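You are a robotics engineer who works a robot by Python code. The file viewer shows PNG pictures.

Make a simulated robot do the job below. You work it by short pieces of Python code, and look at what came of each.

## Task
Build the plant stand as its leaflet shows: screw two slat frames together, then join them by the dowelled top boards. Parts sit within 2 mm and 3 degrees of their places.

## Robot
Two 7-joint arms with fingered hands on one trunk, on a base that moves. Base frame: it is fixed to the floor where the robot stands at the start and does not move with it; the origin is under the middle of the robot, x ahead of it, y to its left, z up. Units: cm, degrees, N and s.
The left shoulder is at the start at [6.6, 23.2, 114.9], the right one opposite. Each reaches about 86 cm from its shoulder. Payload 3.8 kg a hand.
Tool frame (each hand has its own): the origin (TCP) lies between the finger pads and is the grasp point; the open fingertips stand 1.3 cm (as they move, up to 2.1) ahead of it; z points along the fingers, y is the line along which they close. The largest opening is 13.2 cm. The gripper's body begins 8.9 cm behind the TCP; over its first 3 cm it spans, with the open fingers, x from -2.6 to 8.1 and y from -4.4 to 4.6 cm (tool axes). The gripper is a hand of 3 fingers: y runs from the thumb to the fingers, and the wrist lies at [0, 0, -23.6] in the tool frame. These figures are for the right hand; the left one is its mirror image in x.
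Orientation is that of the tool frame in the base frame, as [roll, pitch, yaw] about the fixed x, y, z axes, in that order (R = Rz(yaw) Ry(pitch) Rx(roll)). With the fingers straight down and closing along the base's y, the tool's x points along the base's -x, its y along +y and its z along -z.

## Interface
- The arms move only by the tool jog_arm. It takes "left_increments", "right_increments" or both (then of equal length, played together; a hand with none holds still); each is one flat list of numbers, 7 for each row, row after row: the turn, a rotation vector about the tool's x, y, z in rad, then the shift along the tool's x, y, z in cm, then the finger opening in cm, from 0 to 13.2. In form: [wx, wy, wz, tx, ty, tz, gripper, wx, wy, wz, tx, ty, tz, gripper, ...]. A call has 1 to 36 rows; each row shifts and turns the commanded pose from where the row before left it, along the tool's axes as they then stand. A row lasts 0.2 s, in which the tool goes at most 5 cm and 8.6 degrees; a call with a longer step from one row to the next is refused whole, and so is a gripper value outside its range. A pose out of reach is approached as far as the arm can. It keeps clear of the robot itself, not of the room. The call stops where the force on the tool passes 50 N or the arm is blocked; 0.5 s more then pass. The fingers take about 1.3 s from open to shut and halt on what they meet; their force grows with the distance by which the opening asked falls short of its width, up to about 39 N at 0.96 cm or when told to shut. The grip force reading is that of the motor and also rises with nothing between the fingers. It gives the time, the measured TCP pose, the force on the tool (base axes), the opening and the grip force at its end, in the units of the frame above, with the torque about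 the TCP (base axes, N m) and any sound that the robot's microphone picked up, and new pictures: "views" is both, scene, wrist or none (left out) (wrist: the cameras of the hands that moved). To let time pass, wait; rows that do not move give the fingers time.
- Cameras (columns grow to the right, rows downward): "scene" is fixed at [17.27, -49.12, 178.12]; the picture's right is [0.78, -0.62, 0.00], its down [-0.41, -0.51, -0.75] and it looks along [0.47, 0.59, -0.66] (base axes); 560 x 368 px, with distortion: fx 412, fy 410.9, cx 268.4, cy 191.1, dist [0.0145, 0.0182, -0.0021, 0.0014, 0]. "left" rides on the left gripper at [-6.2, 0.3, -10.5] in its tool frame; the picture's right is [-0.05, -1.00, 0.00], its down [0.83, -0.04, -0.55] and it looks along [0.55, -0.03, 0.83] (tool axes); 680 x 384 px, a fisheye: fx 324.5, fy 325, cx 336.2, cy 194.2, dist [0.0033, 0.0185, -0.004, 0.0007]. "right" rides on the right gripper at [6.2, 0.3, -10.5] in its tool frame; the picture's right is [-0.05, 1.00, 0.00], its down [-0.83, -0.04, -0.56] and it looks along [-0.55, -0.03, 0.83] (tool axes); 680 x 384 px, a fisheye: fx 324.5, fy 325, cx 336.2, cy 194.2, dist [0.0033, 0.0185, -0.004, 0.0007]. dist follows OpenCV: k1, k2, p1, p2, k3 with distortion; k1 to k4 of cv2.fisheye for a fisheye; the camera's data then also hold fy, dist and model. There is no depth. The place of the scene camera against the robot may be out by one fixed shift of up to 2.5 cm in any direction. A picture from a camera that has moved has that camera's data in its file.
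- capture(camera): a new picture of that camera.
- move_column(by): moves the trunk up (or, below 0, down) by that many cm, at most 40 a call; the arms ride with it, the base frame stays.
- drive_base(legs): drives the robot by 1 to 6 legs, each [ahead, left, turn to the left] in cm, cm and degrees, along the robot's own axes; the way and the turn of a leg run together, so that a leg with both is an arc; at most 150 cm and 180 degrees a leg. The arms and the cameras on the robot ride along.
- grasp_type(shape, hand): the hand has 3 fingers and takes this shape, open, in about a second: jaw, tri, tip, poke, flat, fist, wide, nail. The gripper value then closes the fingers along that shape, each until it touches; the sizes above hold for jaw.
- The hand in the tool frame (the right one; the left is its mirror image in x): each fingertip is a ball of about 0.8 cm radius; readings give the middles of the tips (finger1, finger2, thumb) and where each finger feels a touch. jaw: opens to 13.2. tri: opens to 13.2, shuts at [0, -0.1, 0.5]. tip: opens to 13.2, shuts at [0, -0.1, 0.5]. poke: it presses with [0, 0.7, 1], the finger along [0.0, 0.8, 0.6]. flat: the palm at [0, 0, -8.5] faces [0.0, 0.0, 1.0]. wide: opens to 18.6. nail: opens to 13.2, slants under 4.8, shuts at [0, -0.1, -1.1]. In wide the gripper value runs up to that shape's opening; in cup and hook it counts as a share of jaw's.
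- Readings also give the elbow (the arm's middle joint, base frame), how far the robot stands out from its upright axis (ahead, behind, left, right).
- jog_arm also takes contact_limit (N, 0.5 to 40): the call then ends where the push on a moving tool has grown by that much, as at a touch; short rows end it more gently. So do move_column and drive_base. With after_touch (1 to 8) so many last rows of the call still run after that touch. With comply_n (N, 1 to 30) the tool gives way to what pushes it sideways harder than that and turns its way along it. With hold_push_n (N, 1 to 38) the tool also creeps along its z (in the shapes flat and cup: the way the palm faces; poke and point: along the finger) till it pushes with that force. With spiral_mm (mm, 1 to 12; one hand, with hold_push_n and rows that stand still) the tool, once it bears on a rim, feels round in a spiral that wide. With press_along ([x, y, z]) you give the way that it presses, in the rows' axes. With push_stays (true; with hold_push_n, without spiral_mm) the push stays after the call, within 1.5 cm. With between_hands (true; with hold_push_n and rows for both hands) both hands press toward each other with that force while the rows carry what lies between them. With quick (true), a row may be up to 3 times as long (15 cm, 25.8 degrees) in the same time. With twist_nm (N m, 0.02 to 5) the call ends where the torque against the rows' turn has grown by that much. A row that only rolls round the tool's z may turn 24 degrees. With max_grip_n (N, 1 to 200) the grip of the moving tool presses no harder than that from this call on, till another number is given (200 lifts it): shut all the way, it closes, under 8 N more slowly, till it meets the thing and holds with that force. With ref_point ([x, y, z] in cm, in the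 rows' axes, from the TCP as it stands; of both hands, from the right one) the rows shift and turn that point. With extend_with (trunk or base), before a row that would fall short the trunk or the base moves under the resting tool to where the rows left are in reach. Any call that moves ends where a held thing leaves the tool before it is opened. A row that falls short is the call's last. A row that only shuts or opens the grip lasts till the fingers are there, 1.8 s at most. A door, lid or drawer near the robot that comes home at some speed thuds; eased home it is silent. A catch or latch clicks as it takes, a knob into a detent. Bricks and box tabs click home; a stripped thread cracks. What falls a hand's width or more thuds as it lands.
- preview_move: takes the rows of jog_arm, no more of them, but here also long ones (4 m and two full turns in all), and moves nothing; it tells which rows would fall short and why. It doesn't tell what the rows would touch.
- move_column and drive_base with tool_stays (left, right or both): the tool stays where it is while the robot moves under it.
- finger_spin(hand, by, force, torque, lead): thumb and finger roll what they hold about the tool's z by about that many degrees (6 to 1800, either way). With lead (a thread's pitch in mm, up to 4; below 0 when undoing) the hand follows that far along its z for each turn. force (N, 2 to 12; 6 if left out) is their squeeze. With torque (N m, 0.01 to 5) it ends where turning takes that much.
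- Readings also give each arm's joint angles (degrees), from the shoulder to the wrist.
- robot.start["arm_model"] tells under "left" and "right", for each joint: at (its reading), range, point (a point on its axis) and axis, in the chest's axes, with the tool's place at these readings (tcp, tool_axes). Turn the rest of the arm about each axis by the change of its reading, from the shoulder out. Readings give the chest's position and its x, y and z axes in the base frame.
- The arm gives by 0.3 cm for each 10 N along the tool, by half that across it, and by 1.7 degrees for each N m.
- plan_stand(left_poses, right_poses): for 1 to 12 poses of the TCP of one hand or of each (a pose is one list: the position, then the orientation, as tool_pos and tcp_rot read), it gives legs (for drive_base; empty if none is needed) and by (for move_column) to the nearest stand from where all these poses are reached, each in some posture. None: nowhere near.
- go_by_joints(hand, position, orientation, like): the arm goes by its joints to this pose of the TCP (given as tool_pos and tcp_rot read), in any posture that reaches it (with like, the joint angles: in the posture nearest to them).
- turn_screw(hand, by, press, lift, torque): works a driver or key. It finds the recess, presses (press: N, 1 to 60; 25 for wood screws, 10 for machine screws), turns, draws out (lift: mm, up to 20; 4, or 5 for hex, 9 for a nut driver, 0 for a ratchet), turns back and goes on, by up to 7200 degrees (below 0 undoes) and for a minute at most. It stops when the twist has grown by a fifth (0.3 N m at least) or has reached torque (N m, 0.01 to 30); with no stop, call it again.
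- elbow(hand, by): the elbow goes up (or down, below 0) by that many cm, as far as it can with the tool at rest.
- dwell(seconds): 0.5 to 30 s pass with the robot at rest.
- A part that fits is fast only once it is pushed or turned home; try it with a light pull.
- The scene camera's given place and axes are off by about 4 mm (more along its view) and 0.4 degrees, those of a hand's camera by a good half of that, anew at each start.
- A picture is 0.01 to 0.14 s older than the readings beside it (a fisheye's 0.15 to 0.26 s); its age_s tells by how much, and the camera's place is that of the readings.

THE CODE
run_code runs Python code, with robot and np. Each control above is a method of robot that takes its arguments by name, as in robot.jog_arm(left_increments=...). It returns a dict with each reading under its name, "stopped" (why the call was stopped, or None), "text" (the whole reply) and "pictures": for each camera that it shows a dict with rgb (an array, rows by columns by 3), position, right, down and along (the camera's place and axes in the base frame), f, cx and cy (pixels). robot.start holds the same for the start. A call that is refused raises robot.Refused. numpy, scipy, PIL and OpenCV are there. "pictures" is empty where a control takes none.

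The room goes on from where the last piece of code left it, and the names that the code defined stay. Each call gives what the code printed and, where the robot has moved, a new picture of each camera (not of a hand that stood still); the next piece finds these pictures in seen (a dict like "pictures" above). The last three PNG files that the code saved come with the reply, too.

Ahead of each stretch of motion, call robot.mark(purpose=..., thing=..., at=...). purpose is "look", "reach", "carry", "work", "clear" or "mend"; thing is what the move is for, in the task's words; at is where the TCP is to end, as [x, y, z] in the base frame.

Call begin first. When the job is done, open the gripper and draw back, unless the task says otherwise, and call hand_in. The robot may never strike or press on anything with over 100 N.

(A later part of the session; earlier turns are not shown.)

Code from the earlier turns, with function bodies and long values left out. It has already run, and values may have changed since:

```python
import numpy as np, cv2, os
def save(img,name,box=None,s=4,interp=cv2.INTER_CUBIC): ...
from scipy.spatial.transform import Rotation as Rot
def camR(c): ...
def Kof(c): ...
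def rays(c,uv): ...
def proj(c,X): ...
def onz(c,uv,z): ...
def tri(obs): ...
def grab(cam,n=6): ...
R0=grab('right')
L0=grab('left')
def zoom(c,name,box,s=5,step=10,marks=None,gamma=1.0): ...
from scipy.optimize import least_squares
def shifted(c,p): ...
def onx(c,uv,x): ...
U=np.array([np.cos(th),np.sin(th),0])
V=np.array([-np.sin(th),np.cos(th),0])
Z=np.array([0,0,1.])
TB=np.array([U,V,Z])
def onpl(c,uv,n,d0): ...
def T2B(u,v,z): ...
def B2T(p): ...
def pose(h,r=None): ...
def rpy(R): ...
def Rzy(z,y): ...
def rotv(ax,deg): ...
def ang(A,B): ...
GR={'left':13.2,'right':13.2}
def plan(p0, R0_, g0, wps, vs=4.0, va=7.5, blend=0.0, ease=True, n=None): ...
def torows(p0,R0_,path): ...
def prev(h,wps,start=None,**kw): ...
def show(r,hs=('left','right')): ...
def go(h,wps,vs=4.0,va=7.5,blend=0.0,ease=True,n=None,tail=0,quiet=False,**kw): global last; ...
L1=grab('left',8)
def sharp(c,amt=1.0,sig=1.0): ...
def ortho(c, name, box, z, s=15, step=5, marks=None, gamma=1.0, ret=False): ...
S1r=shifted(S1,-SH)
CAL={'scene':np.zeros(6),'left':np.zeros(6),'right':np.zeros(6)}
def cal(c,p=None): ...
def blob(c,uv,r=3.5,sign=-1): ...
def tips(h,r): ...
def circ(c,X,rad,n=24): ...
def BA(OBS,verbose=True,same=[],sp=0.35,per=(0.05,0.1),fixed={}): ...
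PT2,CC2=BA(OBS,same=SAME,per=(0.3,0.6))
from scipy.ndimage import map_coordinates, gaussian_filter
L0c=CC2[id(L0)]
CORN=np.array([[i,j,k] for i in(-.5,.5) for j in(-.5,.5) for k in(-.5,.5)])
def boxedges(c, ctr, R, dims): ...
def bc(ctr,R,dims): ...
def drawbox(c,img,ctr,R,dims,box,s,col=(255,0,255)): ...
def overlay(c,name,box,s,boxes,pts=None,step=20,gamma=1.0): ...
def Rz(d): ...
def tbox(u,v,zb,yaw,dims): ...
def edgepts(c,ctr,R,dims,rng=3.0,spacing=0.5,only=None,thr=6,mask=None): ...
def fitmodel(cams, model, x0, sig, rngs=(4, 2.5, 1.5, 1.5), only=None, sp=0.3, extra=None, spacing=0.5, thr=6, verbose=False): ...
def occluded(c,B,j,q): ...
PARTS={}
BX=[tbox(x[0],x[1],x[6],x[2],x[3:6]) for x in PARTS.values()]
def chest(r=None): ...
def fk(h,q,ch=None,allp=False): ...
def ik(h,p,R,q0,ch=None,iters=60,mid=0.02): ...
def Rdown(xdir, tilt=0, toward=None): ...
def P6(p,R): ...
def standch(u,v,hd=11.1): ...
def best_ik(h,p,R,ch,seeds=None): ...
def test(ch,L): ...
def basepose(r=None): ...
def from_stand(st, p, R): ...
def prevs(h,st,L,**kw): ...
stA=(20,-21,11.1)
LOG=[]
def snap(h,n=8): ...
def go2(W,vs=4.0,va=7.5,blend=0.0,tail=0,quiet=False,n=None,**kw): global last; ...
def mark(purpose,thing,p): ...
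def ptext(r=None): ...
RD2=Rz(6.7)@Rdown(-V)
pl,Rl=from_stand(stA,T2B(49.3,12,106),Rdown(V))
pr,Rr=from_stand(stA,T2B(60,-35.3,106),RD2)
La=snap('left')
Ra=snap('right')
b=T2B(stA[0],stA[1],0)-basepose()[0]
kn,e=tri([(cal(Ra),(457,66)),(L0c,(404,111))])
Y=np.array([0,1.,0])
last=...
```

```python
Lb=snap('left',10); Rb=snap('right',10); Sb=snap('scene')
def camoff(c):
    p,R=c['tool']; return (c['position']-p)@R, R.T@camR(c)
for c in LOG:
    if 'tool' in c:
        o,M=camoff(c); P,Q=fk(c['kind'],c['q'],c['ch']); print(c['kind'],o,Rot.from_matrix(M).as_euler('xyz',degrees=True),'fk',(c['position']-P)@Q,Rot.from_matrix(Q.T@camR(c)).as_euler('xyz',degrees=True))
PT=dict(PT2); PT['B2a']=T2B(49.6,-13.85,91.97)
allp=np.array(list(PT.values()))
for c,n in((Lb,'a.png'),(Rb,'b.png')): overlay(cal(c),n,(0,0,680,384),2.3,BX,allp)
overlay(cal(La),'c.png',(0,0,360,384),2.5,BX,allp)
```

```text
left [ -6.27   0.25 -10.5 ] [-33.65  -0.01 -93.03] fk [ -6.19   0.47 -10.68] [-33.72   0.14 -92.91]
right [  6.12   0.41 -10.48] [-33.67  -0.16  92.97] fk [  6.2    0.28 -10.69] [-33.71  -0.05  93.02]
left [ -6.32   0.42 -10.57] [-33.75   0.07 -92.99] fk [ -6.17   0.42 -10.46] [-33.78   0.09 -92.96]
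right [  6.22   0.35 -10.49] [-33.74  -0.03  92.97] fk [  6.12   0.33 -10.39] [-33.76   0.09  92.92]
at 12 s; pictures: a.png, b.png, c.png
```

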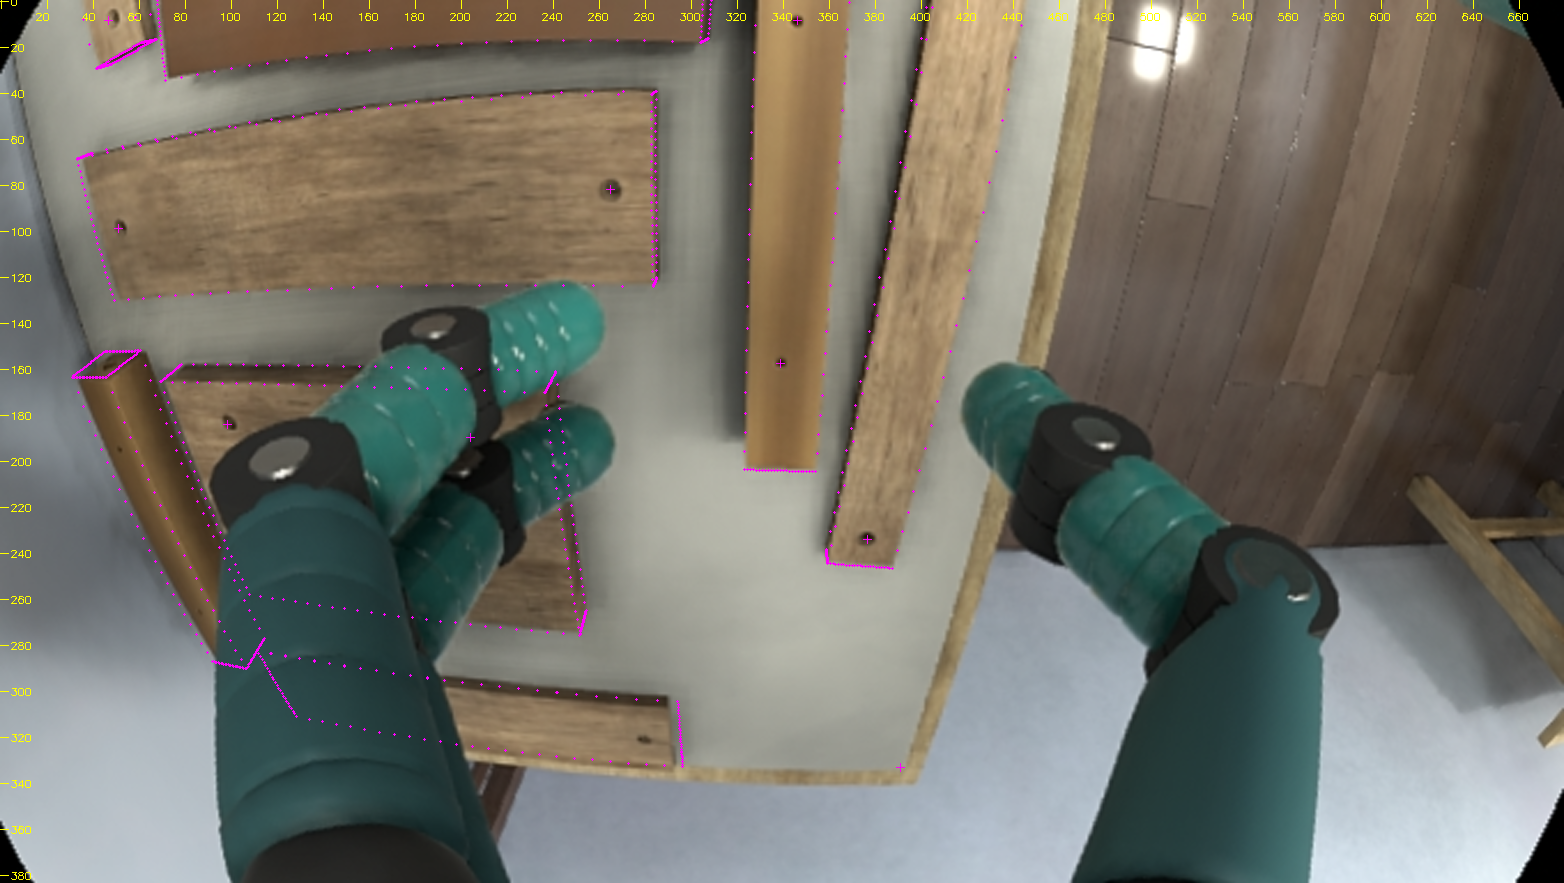

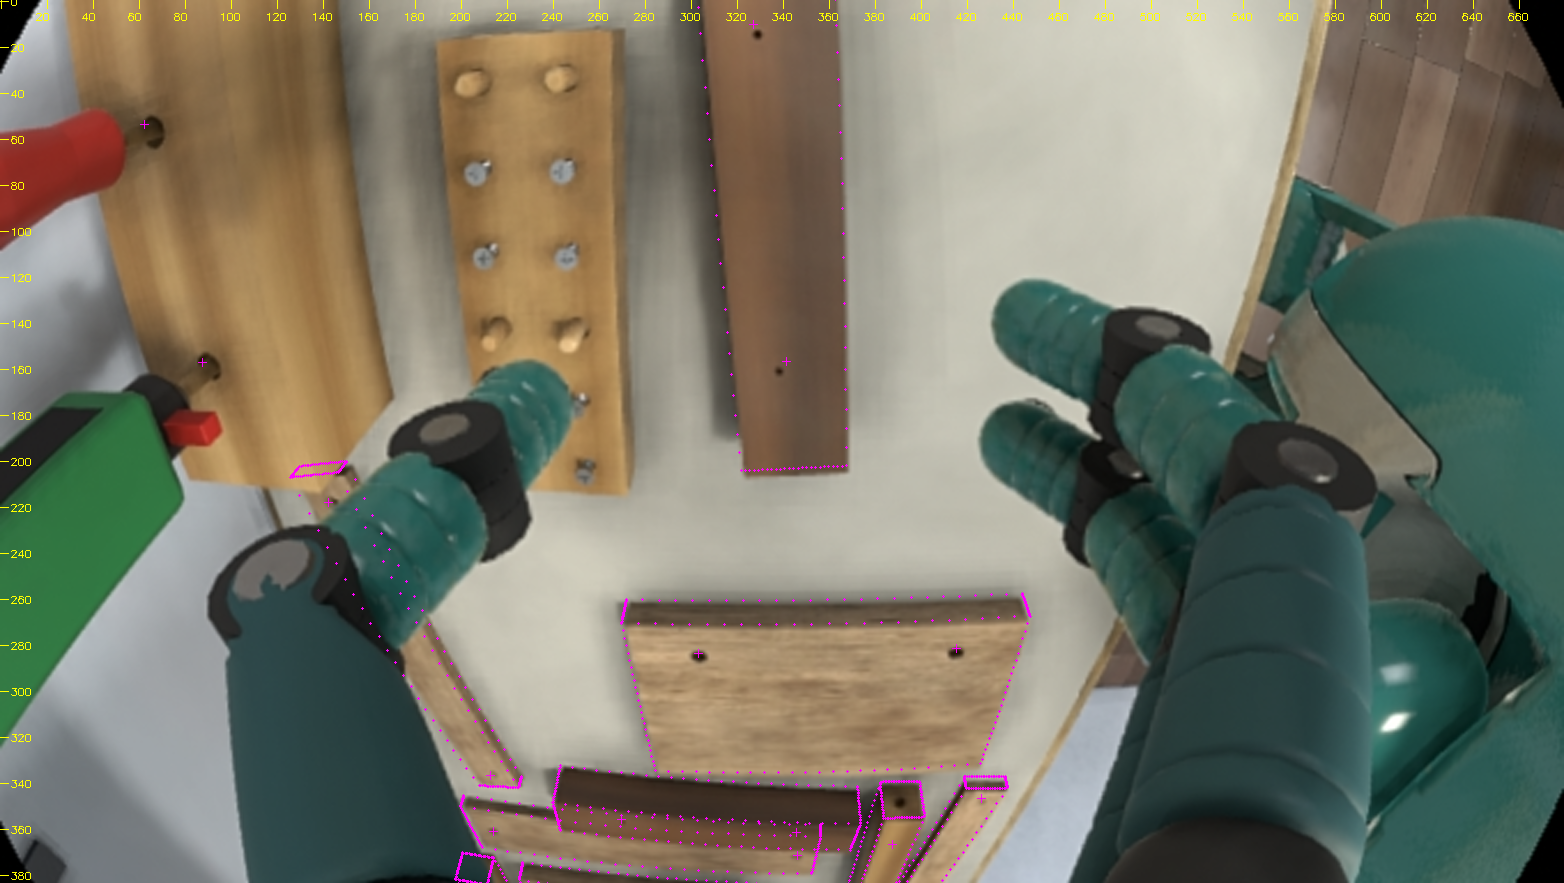

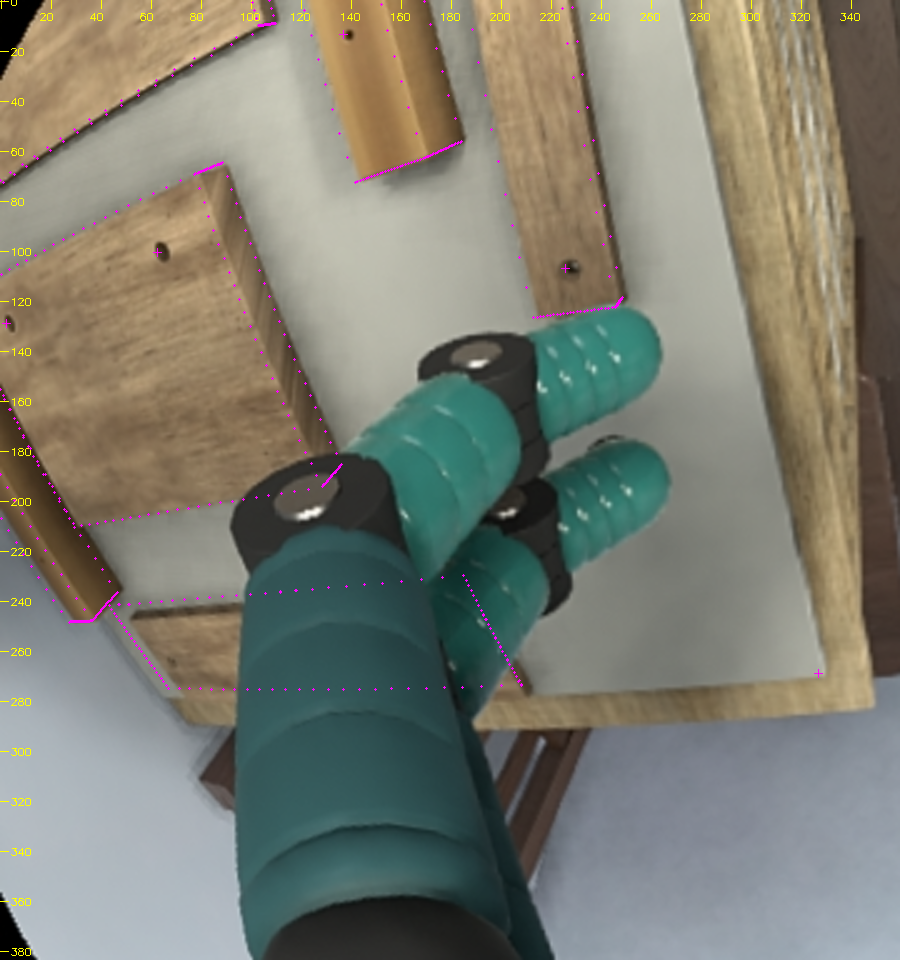

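```python
from scipy.ndimage import binary_dilation, binary_closing
def fmask(c):
    if 'fm' not in c:
        a=gaussian_filter(c['rgb'].astype(float),(1,1,0))
        teal=(a[...,1]-a[...,0]>12)&(a[...,2]-a[...,0]>6)&(a[...,1]>a[...,2]-6)
        dark=(a.max(2)<75)&(np.ptp(a,axis=2)<12)
        near=binary_dilation(teal,iterations=22)
        c['fm']=binary_dilation(teal|(dark&near),iterations=3)
    return c['fm']
DN=['Ls','wN','wW','ts','Ll','wD','tD','wG','tG','LB','wB','tB','ZT','hs','h1','h2','ho','bh','bo']
DIM=dict(zip(DN,[26.8,3.0,6.9,0.9,20,4,3,2.7,3,20,13.6,1.8,90.2,11.9,4.0,15.5,1.5,6.55,2.2]))
def dimsof(k,D=None):
    D=D or DIM
    return np.array({'N':(D['Ls'],D['wN'],D['ts']),'W':(D['Ls'],D['wW'],D['ts']),'D':(D['Ll'],D['wD'],D['tD']),'G':(D['Ll'],D['wG'],D['tG']),'B':(D['LB'],D['wB'],D['tB'])}[k[0]])
def holesof(k,D=None):
    # part frame: x along the length (legs: toward the top end), z up as it lies
    D=D or DIM; d=dimsof(k,D); z=d[2]/2
    if k[0] in 'NW': return np.array([[D['hs'],0,z],[-D['hs'],0,z]])
    if k[0]=='B': return np.array([[D['bh'],-d[1]/2+D['bo'],z],[-D['bh'],-d[1]/2+D['bo'],z]])
    y=(d[1]/2-D['ho'])*(1 if k[0]=='D' else -1)
    return np.array([[d[0]/2-D['h1'],y,z],[d[0]/2-D['h2'],y,z]])
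PP={k:np.array(x[:3]) for k,x in PARTS.items()}
PP['D1'][2]+=180; PP['D2'][2]-=180; PP['G1'][2]-=180; PP['G2'][2]-=180; PP['W2'][1]=43.3
def pbox(k,x=None,D=None,zb=None):
    D=D or DIM; x=PP[k] if x is None else x
    return tbox(x[0],x[1],D['ZT'] if zb is None else zb,x[2],dimsof(k,D))
def pholes(k,bx,D=None): return bx[0]+holesof(k,D)@bx[1].T
def findhole(c,X,rad,search=3,mincon=10):
    uv=proj(c,X)[0]; H,W=c['rgb'].shape[:2]
    if not(5<uv[0]<W-6 and 5<uv[1]<H-6) or fmask(c)[int(uv[1]),int(uv[0])]: return None
    dv=c['position']-X; D=np.linalg.norm(dv)
    r=max(rad/D*c['f'],1.0)
    g=c['rgb'].astype(float).mean(2); x0,y0=int(round(uv[0])),int(round(uv[1])); k=int(search+3*r+4)
    ya,xa=max(0,y0-k),max(0,x0-k); sub=g[ya:y0+k+1,xa:x0+k+1]
    dog=gaussian_filter(sub,r*2.0)-gaussian_filter(sub,r*0.6); ys,xs=np.mgrid[ya:ya+sub.shape[0],xa:xa+sub.shape[1]]
    dog[np.hypot(xs-uv[0],ys-uv[1])>search]=-99; i=np.unravel_index(dog.argmax(),dog.shape)
    if dog[i]<mincon*0.4: return None
    return blob(c,(xs[i],ys[i]),r+1.2)
def jointfit(views,names,per,rngs=(4,2.5,1.5,1.5),fitdim=True):
    nv=len(views); npn=len(names)
    x=np.r_[CAL['scene'],CAL['left'],CAL['right'],np.concatenate([c.get('off',np.zeros(6)) for c in views]),np.concatenate([PP[k] for k in names]),[DIM[k] for k in DN]]
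    d0=x[-len(DN):].copy()
    def un(x):
        cp={'scene':x[:6],'left':x[6:12],'right':x[12:18]}
        cs=[cal(c,cp[c['kind']]+x[18+6*i:24+6*i]) for i,c in enumerate(views)]
        D=dict(zip(DN,x[-len(DN):])); o=18+6*nv
        return cs,[pbox(k,x[o+3*i:o+3*i+3],D) for i,k in enumerate(names)],D
    for c in views: fmask(c); c['sm']=gaussian_filter(c['rgb'].astype(float),(0.5,0.5,0))
    for rng in rngs:
        cs,B,D=un(x); E=[]; Hh=[]
        for i,c in enumerate(cs):
            ee=[]
            for j,bx in enumerate(B):
                dist=np.linalg.norm(bx[0]-c['position'])
                if c['kind']!='scene' and dist>(60 if c['raw'] is L1 else 42): continue
                e=edgepts(c,*bx,rng=rng,spacing=0.8,mask=lambda p:c['fm'][int(p[1]),int(p[0])],only=lambda a,b,s:s and not(CORN[a][2]<0 and CORN[b][2]<0 and False))
                ee+=[(j,)+q for q in e if not occluded(c,B,j,q)]
                for m,X in enumerate(pholes(names[j],bx,D)):
                    dv=c['position']-X
                    if dv[2]/np.linalg.norm(dv)<0.55 or names[j][0] in 'NW': continue
                    uv=findhole(c,X,0.33 if names[j][0]=='B' else 0.14,rng+1)
                    if uv is not None: Hh.append((i,j,m,uv))
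            E.append([np.array([q[k] for q in ee]) for k in range(6)])
        def f(x,raw=False):
            cs,B,D=un(x); C=np.array([bc(*b) for b in B]); r=[]
            for c,(j,a,b,t,p,q) in zip(cs,E):
                X=C[j,a]+t[:,None]*(C[j,b]-C[j,a]); r.append(((proj(c,X)-p)*q).sum(1))
            rh=np.array([proj(cs[i],pholes(names[j],B[j],D)[m])[0]-uv for i,j,m,uv in Hh])
            if raw: return r,rh
            e=np.r_[np.concatenate(r)/0.35,rh.ravel()/0.25]; w=np.r_[np.full(len(e)-rh.size,0.4),np.ones(rh.size)]
            e=w*np.sign(e)*np.sqrt(2*np.log1p(e**2/2))
            pr=[x[:3]/1.5,x[3:6]/0.3,x[6:9]/.17,x[9:12]/.17,x[12:15]/.17,x[15:18]/.17,(x[-len(DN):]-d0)/(0.2 if fitdim else 1e-3)]
            for i,c in enumerate(views):
                s=(1e-3,1e-3) if c['kind']=='scene' else ((.5,1.) if c is L1 else per)
                pr+=[x[18+6*i:21+6*i]/s[0],x[21+6*i:24+6*i]/s[1]]
            return np.concatenate([e]+pr)
        s=least_squares(f,x,max_nfev=12); x=s.x
    r,rh=f(x,True); print('cost',round(s.cost,1),'edge med',[round(np.median(abs(a)),2) for a in r],'holes',len(rh),np.median(abs(rh)).round(2))
    CAL.update(scene=x[:6],left=x[6:12],right=x[12:18]); o=18+6*nv
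    for i,c in enumerate(views): c['off']=x[18+6*i:24+6*i]
    for i,k in enumerate(names): PP[k]=x[o+3*i:o+3*i+3]
    DIM.update(zip(DN,x[-len(DN):]))
    print(CAL); print(x[18:o].reshape(-1,6)); print({k:round(v,2) for k,v in DIM.items()}); print(PP)
import time; t0=time.time()
L1['off']=np.array([0.05,-0.02,0.03,-0.96,-0.38,0.41])
VW=[S1r,L0,R0,L1,La,Ra,Lb,Rb]
jointfit(VW,list(PP),(0.1,0.1),rngs=(5,3,2,1.5)); print(time.time()-t0)
```

```text
Traceback (most recent call last):
  File "code23", line 88, in <module>
    jointfit(VW,list(PP),(0.1,0.1),rngs=(5,3,2,1.5)); print(time.time()-t0)
    ~~~~~~~~^^^^^^^^^^^^^^^^^^^^^^^^^^^^^^^^^^^^^^^^
  File "code23", line 78, in jointfit
    s=least_squares(f,x,max_nfev=12); x=s.x
  File "code23", line 68, in f
    X=C[j,a]+t[:,None]*(C[j,b]-C[j,a]); r.append(((proj(c,X)-p)*q).sum(1))
      ~^^^^^
IndexError: arrays used as indices must be of integer (or boolean) type
at 12 s; pictures: none, as the robot has not moved
```

```python
t0=time.time()
VW=[S1r,R0,L1,La,Ra,Lb,Rb]
jointfit(VW,list(PP),(0.1,0.1),rngs=(5,3,2,1.5)); print(time.time()-t0)
def calo(c): 
    c=c.get('raw',c); return cal(c,CAL[c['kind']]+c.get('off',np.zeros(6)))
BX=[pbox(k) for k in PP]; HP=np.vstack([pholes(k,pbox(k)) for k in PP])
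for c,n in((Lb,'a.png'),(Rb,'b.png')): overlay(calo(c),n,(0,0,480,384),3,BX,HP)
```

```text
Traceback (most recent call last):
  File "code24", line 4, in <module>
    jointfit(VW,list(PP),(0.1,0.1),rngs=(5,3,2,1.5)); print(time.time()-t0)
    ~~~~~~~~^^^^^^^^^^^^^^^^^^^^^^^^^^^^^^^^^^^^^^^^
  File "code23", line 78, in jointfit
    s=least_squares(f,x,max_nfev=12); x=s.x
  File "code23", line 68, in f
    X=C[j,a]+t[:,None]*(C[j,b]-C[j,a]); r.append(((proj(c,X)-p)*q).sum(1))
      ~^^^^^
IndexError: arrays used as indices must be of integer (or boolean) type
at 12 s; pictures: none, as the robot has not moved
```

```python
t0=time.time()
VW=[S1r,L1,La,Ra,Lb,Rb]
jointfit(VW,list(PP),(0.1,0.1),rngs=(5,3,2,1.5)); print(time.time()-t0)
def calo(c): 
    c=c.get('raw',c); return cal(c,CAL[c['kind']]+c.get('off',np.zeros(6)))
BX=[pbox(k) for k in PP]; HP=np.vstack([pholes(k,pbox(k)) for k in PP])
for c,n in((Lb,'a.png'),(Rb,'b.png')): overlay(calo(c),n,(0,0,480,384),3,BX,HP)
```

```text
cost 114.7 edge med [0.16, 0.26, 0.31, 0.14, 0.29, 0.21] holes 22 0.14
{'scene': array([-0.72, -0.67,  1.12, -0.05, -0.23,  0.01]), 'left': array([-0.  ,  0.09,  0.07,  0.  , -0.1 , -0.  ]), 'right': array([ 0.  , -0.06, -0.1 ,  0.1 , -0.08, -0.14])}
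[[-0.   -0.    0.   -0.   -0.    0.  ]
 [-0.16 -0.03  0.09 -1.09 -0.22  0.46]
 [-0.04 -0.01  0.03  0.   -0.01 -0.  ]
 [-0.03  0.   -0.01  0.03 -0.03 -0.06]
 [ 0.05  0.04 -0.01  0.01 -0.02 -0.  ]
 [ 0.03 -0.02 -0.02  0.01  0.01  0.02]]
{'Ls': 26.7, 'wN': 2.99, 'wW': 6.94, 'ts': 0.98, 'Ll': 20.08, 'wD': 3.98, 'tD': 2.99, 'wG': 2.71, 'tG': 2.93, 'LB': 20.04, 'wB': 13.56, 'tB': 1.78, 'ZT': 90.15, 'hs': 11.9, 'h1': 3.99, 'h2': 15.51, 'ho': 1.54, 'bh': 6.51, 'bo': 2.16}
{'N1': array([44.16, 15.36, 86.43]), 'N2': array([79.08, -8.54, 99.45]), 'W1': array([67.52, 12.18,  0.02]), 'W2': array([67.76, 44.08,  0.35]), 'B1': array([68.41, 26.57, -0.65]), 'B2': array([55.75, -8.68,  3.94]), 'D1': array([ 62.27,   4.47, 178.11]), 'D2': array([ 59.8 , -35.22, -83.24]), 'G1': array([ 49.25,  12.08, -89.22]), 'G2': array([ 82.48,  29.21, -90.03])}
21.736510276794434
at 12 s; pictures: a.png, b.png
```

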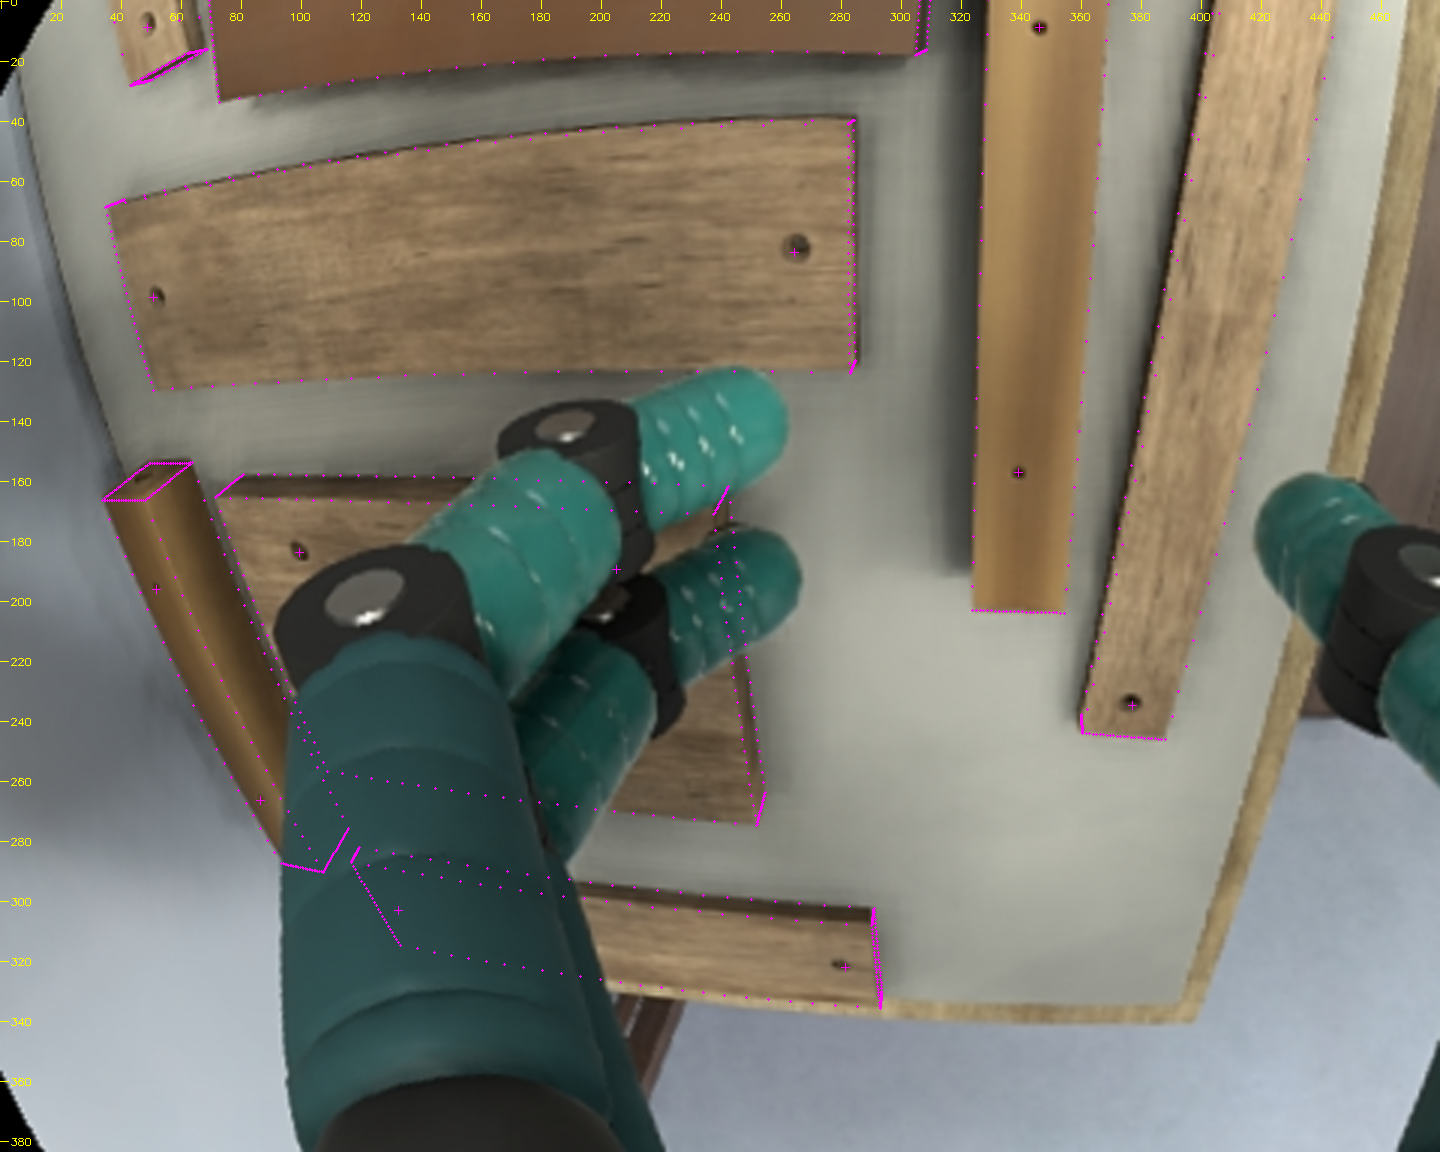

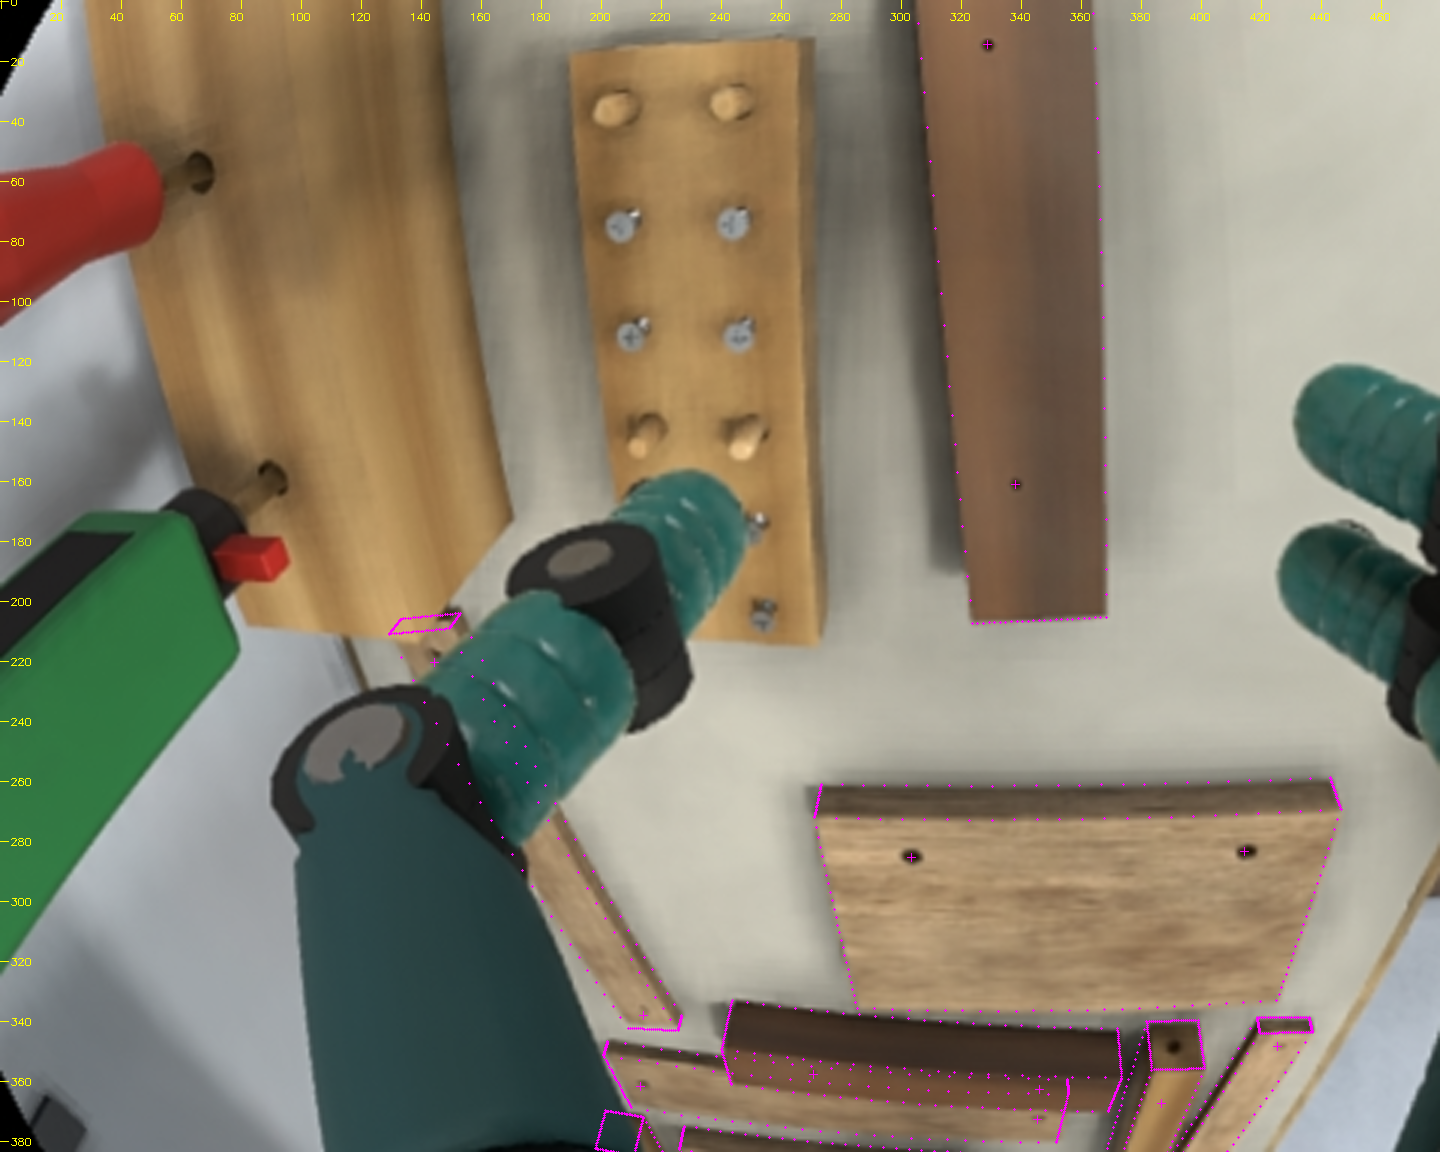

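```python
DIM.update(Ls=26.7,wN=3.0,wW=6.97,ts=0.95,Ll=20.03,wD=4.0,tD=3.0,wG=2.7,tG=3.0,LB=20.0,wB=13.55,tB=1.8,ZT=90.15,hs=11.86,h1=4.0,h2=15.5,ho=1.5,bh=6.5,bo=2.16); ZT=90.15
CO={'left':np.array([-6.25,0.32,-10.47]),'right':np.array([6.22,0.33,-10.47])}
CM={h:Rot.from_matrix([camoff(c)[1] for c in LOG if c['kind']==h]).mean().as_matrix() for h in CO}
def c2tool(c):
    c=c.get('raw',c); h=c['kind']; R=camR(c)@CM[h].T; return c['position']-R@CO[h],R
rawpose=pose
def pose(h,r=None):
    if r is not None: return rawpose(h,r)
    c=robot.capture(camera=h)['pictures'][h]; c['kind']=h
    return c2tool(c)
def snap(h,n=8):
    c=grab(h,n); c['kind']=h
    if h!='scene':
        c['tool']=rawpose(h,last); c['q']=last[h+'_joint angles']; c['tips']=np.array(last[h+'_fingertips']); c['ch']=chest(); LOG.append(c)
    fmask(c)
    return cal(c)
def grip(h,g,rows=1,**kw):
    global last
    last=robot.jog_arm(**{h+'_increments':[0,0,0,0,0,0,float(g)]*rows},**kw); GR[h]=g
    print(h,'grip',last[h+'_grip_width'],last[h+'_grasp_force'],'F',last[h+'_force'],'tips',last[h+'_fingertips'],last['stopped'] or ''); ptext()
F1=dict(u=50.8,v=-31.85)
def frame_goal(F):
    u,v=F['u'],F['v']; L=DIM['Ll']; hs=DIM['hs']; ho=DIM['ho']
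    return {'D':np.array([u,v+hs+ho-DIM['wD']/2,0.]),'G':np.array([u,v-hs-ho+DIM['wG']/2,0.]),'W':np.array([u+L/2-DIM['h1'],v,90.]),'N':np.array([u+L/2-DIM['h2'],v,90.])}
G1goal=frame_goal(F1); print(G1goal)
x=PP['D2']; Rg=Rz(x[2]+90)@Rdown(-V); pg=T2B(x[0],x[1],92.8)
mark('reach','dark leg',pg)
go('right',[(pg+Z*4,Rg,5.7),(pg,Rg,5.7)],vs=3.5,contact_limit=None) if False else go('right',[(pg+Z*4,Rg,5.7),(pg,Rg,5.7)],vs=3.5)
grip('right',2.8)
g=G1goal['D']; Rp=Rdown(U); pp=T2B(g[0],g[1],92.8)
mark('carry','dark leg',pp)
go('right',[(pg+Z*3.5,Rg,None),(pp+Z*3.5+V*-3,Rp,None),(pp+Z*1.0,Rp,None)],blend=0.8,tail=2)
Rc=snap('right',10); zoom(Rc,'a.png',(0,0,680,384),2,20)
```

```text
{'D': array([ 50.8 , -20.49,   0.  ]), 'G': array([ 50.8 , -43.86,   0.  ]), 'W': array([ 56.81, -31.85,  90.  ]), 'N': array([ 45.31, -31.85,  90.  ])}
right T [ 59.69 -35.22  92.81] rot [179.8, -0.3, -72.0] F [-0.2, -0.2, -0.9] w 5.74 gf 0.0 J [102.0, 65.2, -70.3, 124.0, -83.8, 88.7, 74.8]
  err [-0.11  0.02 -0.03] 0.27 t 13.4
right grip 3.64 35.3 F [0.5, -0.3, -0.3] tips [[1.21, 2.42, 0.5], [-1.18, 2.55, 0.5], [0.0, -2.54, 0.22]] 
right_touch: [[1.17, 2.04, 0.5], [-1.24, 2.02, 0.46], [-0.01, -2.06, 0.27]]
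right T [ 51.   -20.47  93.9 ] rot [-179.9, -0.4, 11.1] F [0.0, 0.3, -1.1] w 3.58 gf 32.0 J [109.5, 37.1, -69.4, 124.6, -84.3, 91.9, 21.3]
  err [0.1  0.1  0.02] 0.33 t 18.1
at 18 s; pictures: scene, right, a.png
```

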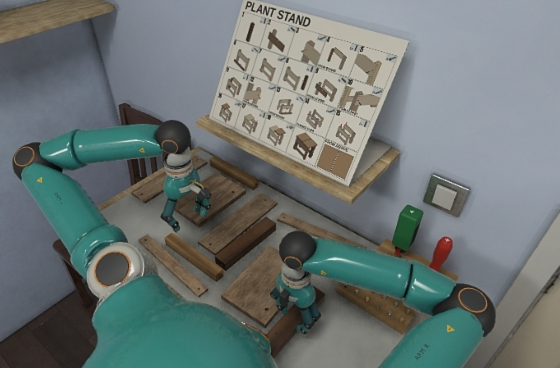

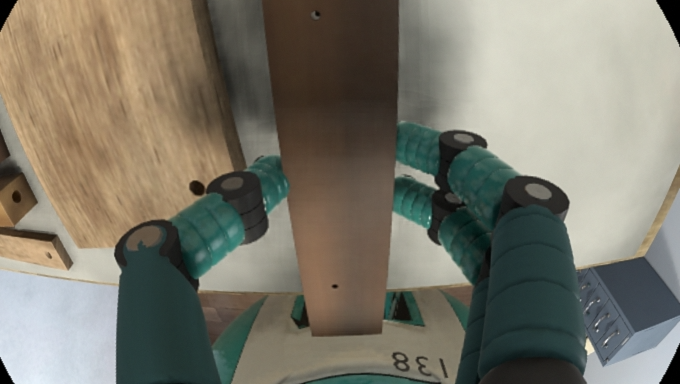

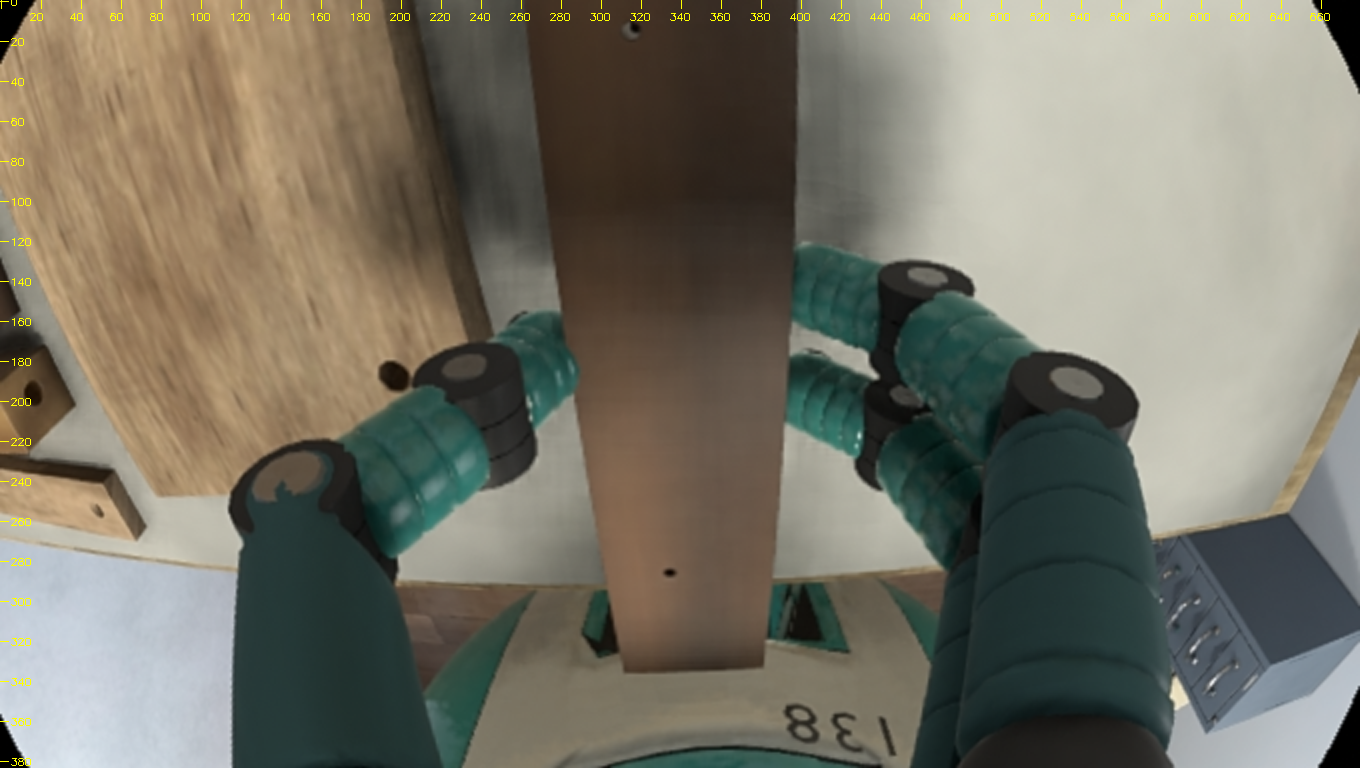

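```python
def mv(bx,x):
    return (bx[0]+x[:3]@TB, Rot.from_rotvec(np.radians(x[3:6])@TB).as_matrix()@bx[1], bx[2])
def desc(bx):
    e=Rot.from_matrix(TB@bx[1]).as_euler('xyz',degrees=True); return 'ctr %s rpy %s'%(B2T(bx[0]),e)
def fitN(cams,items,others=(),rngs=(7,4,2.5,1.5),sil=True,holes=True,verbose=True,spacing=0.4,thr=6,pts=(),extra=None,maxd=60):
    # items: list of (name,box,sig6).  others: occluding boxes.  pts: (cam,item index,local point,uv)
    n=len(items); x=np.zeros(6*n); sig=np.concatenate([np.array(it[2],float) for it in items])
    for rng in rngs:
        B=[mv(it[1],x[6*i:6*i+6]) for i,it in enumerate(items)]; AB=B+list(others); E=[]; Hh=list(pts)
        for c in cams:
            fm=fmask(c); ee=[]
            for j,bx in enumerate(B):
                if c['kind']!='scene' and np.linalg.norm(bx[0]-c['position'])>maxd: continue
                e=edgepts(c,*bx,rng=rng,spacing=spacing,thr=thr,mask=lambda p:fm[int(p[1]),int(p[0])],only=(lambda a,b,s:s) if sil else None)
                ee+=[(j,)+q for q in e if not occluded(c,AB,j,q)]
                k=items[j][0]
                if holes and k[0] in 'DGB':
                    for hl in holesof(k):
                        X=bx[0]+bx[1]@hl; dv=c['position']-X
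                        if dv@bx[1][:,2]/np.linalg.norm(dv)<0.5 or hidden(c,X,[b for i,b in enumerate(AB) if i!=j]): continue
                        uv=findhole(c,X,0.33 if k[0]=='B' else 0.13,rng+1)
                        if uv is not None: Hh.append((c,j,hl,uv))
            if ee: E.append((c,[np.array([q[k] for q in ee]) for k in range(6)]))
        def f(x,raw=False):
            B=[mv(it[1],x[6*i:6*i+6]) for i,it in enumerate(items)]; C=np.array([bc(*b) for b in B]); r=[]
            for c,(j,a,b,t,p,q) in E:
                X=C[j,a]+t[:,None]*(C[j,b]-C[j,a]); r.append(((proj(c,X)-p)*q).sum(1))
            r=np.concatenate(r); rh=np.array([proj(c,B[j][0]+B[j][1]@hl)[0]-uv for c,j,hl,uv in Hh])
            if raw: return r,rh
            e=np.r_[r/0.35,rh.ravel()/0.35]; w=np.r_[np.full(len(r),0.5),np.ones(rh.size)]
            return np.r_[w*np.sign(e)*np.sqrt(2*np.log1p(e**2/2)),x/sig,[] if extra is None else extra(B)]
        x=least_squares(f,x,max_nfev=20).x
    r,rh=f(x,True); B=[mv(it[1],x[6*i:6*i+6]) for i,it in enumerate(items)]
    if verbose:
        print('fit n',len(r),'med',np.median(abs(r)).round(2),'inl',np.mean(abs(r)<.8).round(2),'holes',rh.round(1).tolist())
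        for i,it in enumerate(items): print(' ',it[0],desc(B[i]),'moved',x[6*i:6*i+6])
    return B
def hidden(c,X,Bs):
    for ctr,R,dims in Bs:
        o=(X-ctr)@R; d=(c['position']-X)@R; h=dims/2+0.03
        with np.errstate(divide='ignore',invalid='ignore'):
            t1=(-h-o)/d; t2=(h-o)/d
        lo=np.max(np.minimum(t1,t2)); hi=np.min(np.maximum(t1,t2))
        if hi>max(lo,0) and lo<1: return True
    return False
def totool(bx,T): p,R=T; return ((bx[0]-p)@R,R.T@bx[1],bx[2])
def fromtool(lb,T): p,R=T; return (p+R@lb[0],R@lb[1],lb[2])
def toolfor(lb,goal):
    R=goal[1]@lb[1].T; return goal[0]-R@lb[0],R
FLAT=[.5,.5,.02,.03,.03,2]; FREE=[.5,.5,.3,1.5,1.5,2]
lb=totool(pbox('D2'),(pg,Rg)); b0=fromtool(lb,c2tool(Rc))
b,=fitN([Rc],[('D2',b0,FREE)]); overlay(Rc,'a.png',(200,0,480,384),3,[b],pholes('D2',b))
print(totool(b,c2tool(Rc))[0],lb[0])
```

```text
fit n 62 med 0.17 inl 0.98 holes [[-3.7, 0.0], [-1.1, -0.1]]
  D2 ctr [ 50.94 -20.45  92.84] rpy [ 1.16 -0.33 -0.33] moved [ 0.04 -0.06  0.17  1.17 -0.01 -0.24]
[0.04 0.06 0.98] [0.   0.   1.15]
at 18 s; pictures: a.png
```

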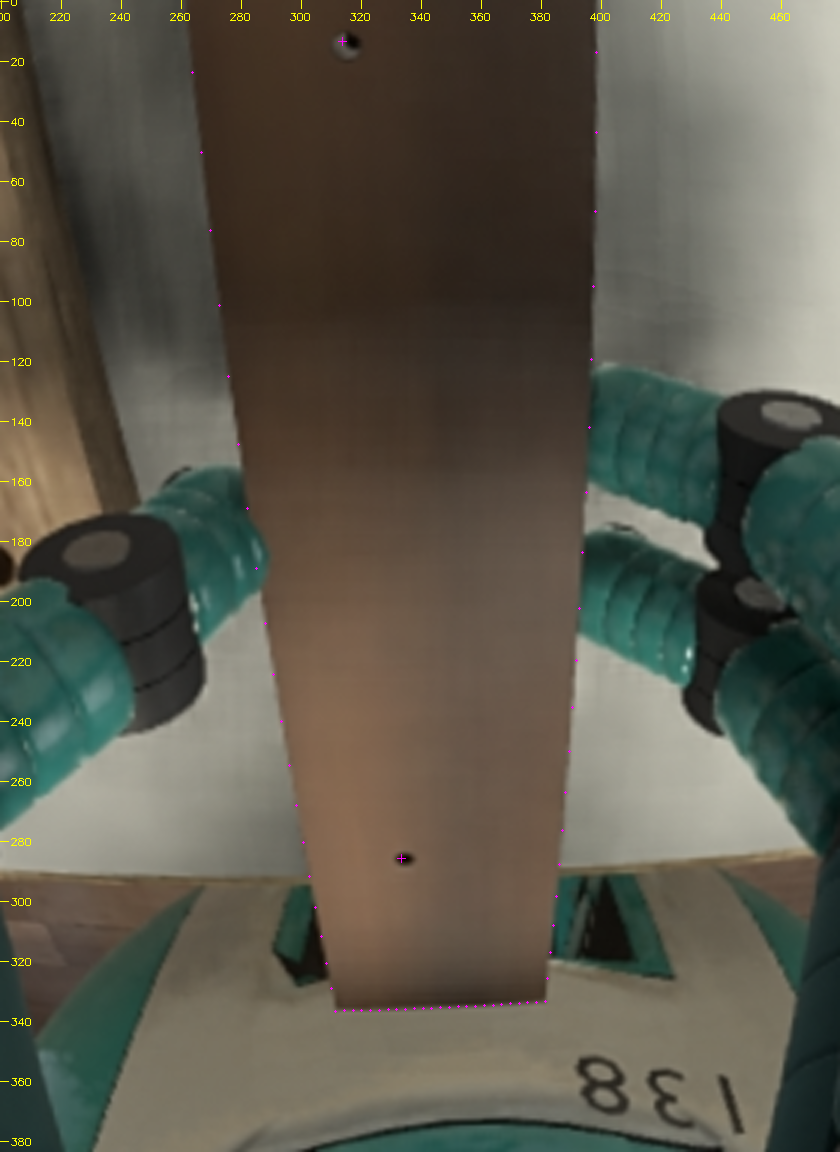

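```python
DIM['ho']=1.54
p,R=pose('right')
mark('carry','dark leg',p-Z*1.25)
go('right',[(p+T2B(-0.1,0,-1.45),rotv(Z,0.3)@R,None)],vs=0.4,ease=False,contact_limit=5); ptext()
mark('clear','dark leg',T2B(55,-62,112))
grip('right',4.9)
p,R=pose('right')
go('right',[(p+Z*3,R,4.9),(T2B(52,-22,106),Rdown(U),7)],blend=0.6,tail=2)
Rd=snap('right',10)
PP['D2']=np.array([50.85,-20.45,0.0])
others=lambda *ex:[pbox(k) for k in PP if k not in ex]
b,b2=fitN([Rd],[('D2',pbox('D2'),FLAT),('B2',pbox('B2'),FLAT)],others('D2','B2')); overlay(Rd,'a.png',(100,0,500,384),3,[b,b2],pholes('D2',b))
```

```text
STOPPED stopped in row 4 (right hand): the force on the tool changed by as much as was asked; the commanded pose now lies on the row's line, as far along as the tool got
right T [ 50.9  -20.39  92.86] rot [-179.9, -0.4, 11.1] F [0.3, -0.9, 0.1] w 3.6 gf 32.8 J [108.5, 36.7, -70.4, 124.9, -86.0, 91.3, 21.6]
  err [-0.01  0.11  0.37] 0.21 t 19.6
right_touch: [[1.2, 2.08, 0.5], [-1.26, 2.0, 0.53], [-0.04, -2.01, 0.29]]
stopped in row 4 (right hand): the force on the tool changed by as much as was asked; the commanded pose now lies on the row's line, as far along as the tool got
right grip 4.89 0.0 F [0.0, 0.0, 0.2] tips [[1.2, 3.25, 0.5], [-1.19, 3.17, 0.42], [-0.05, -3.42, 0.35]] 

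right T [ 52.12 -22.16 106.01] rot [-179.9, 0.0, 11.0] F [-0.3, -0.6, 0.3] w 6.9 gf 0.1 J [119.1, 42.4, -57.6, 117.9, -67.6, 101.2, 16.0]
  err [-0.07 -0.02 -0.03] 0.19 t 22.6
fit n 191 med 0.21 inl 0.98 holes [[-0.0, -0.1], [-0.0, 0.1], [-0.3, -0.0]]
  D2 ctr [ 50.66 -20.37  91.65] rpy [ 0.   -0.   -0.14] moved [-0.19  0.08  0.    0.   -0.   -0.14]
  B2 ctr [55.83 -8.45 91.04] rpy [-0.    0.    3.89] moved [ 0.08  0.24 -0.01 -0.    0.   -0.05]
at 23 s; pictures: scene, right, a.png
```

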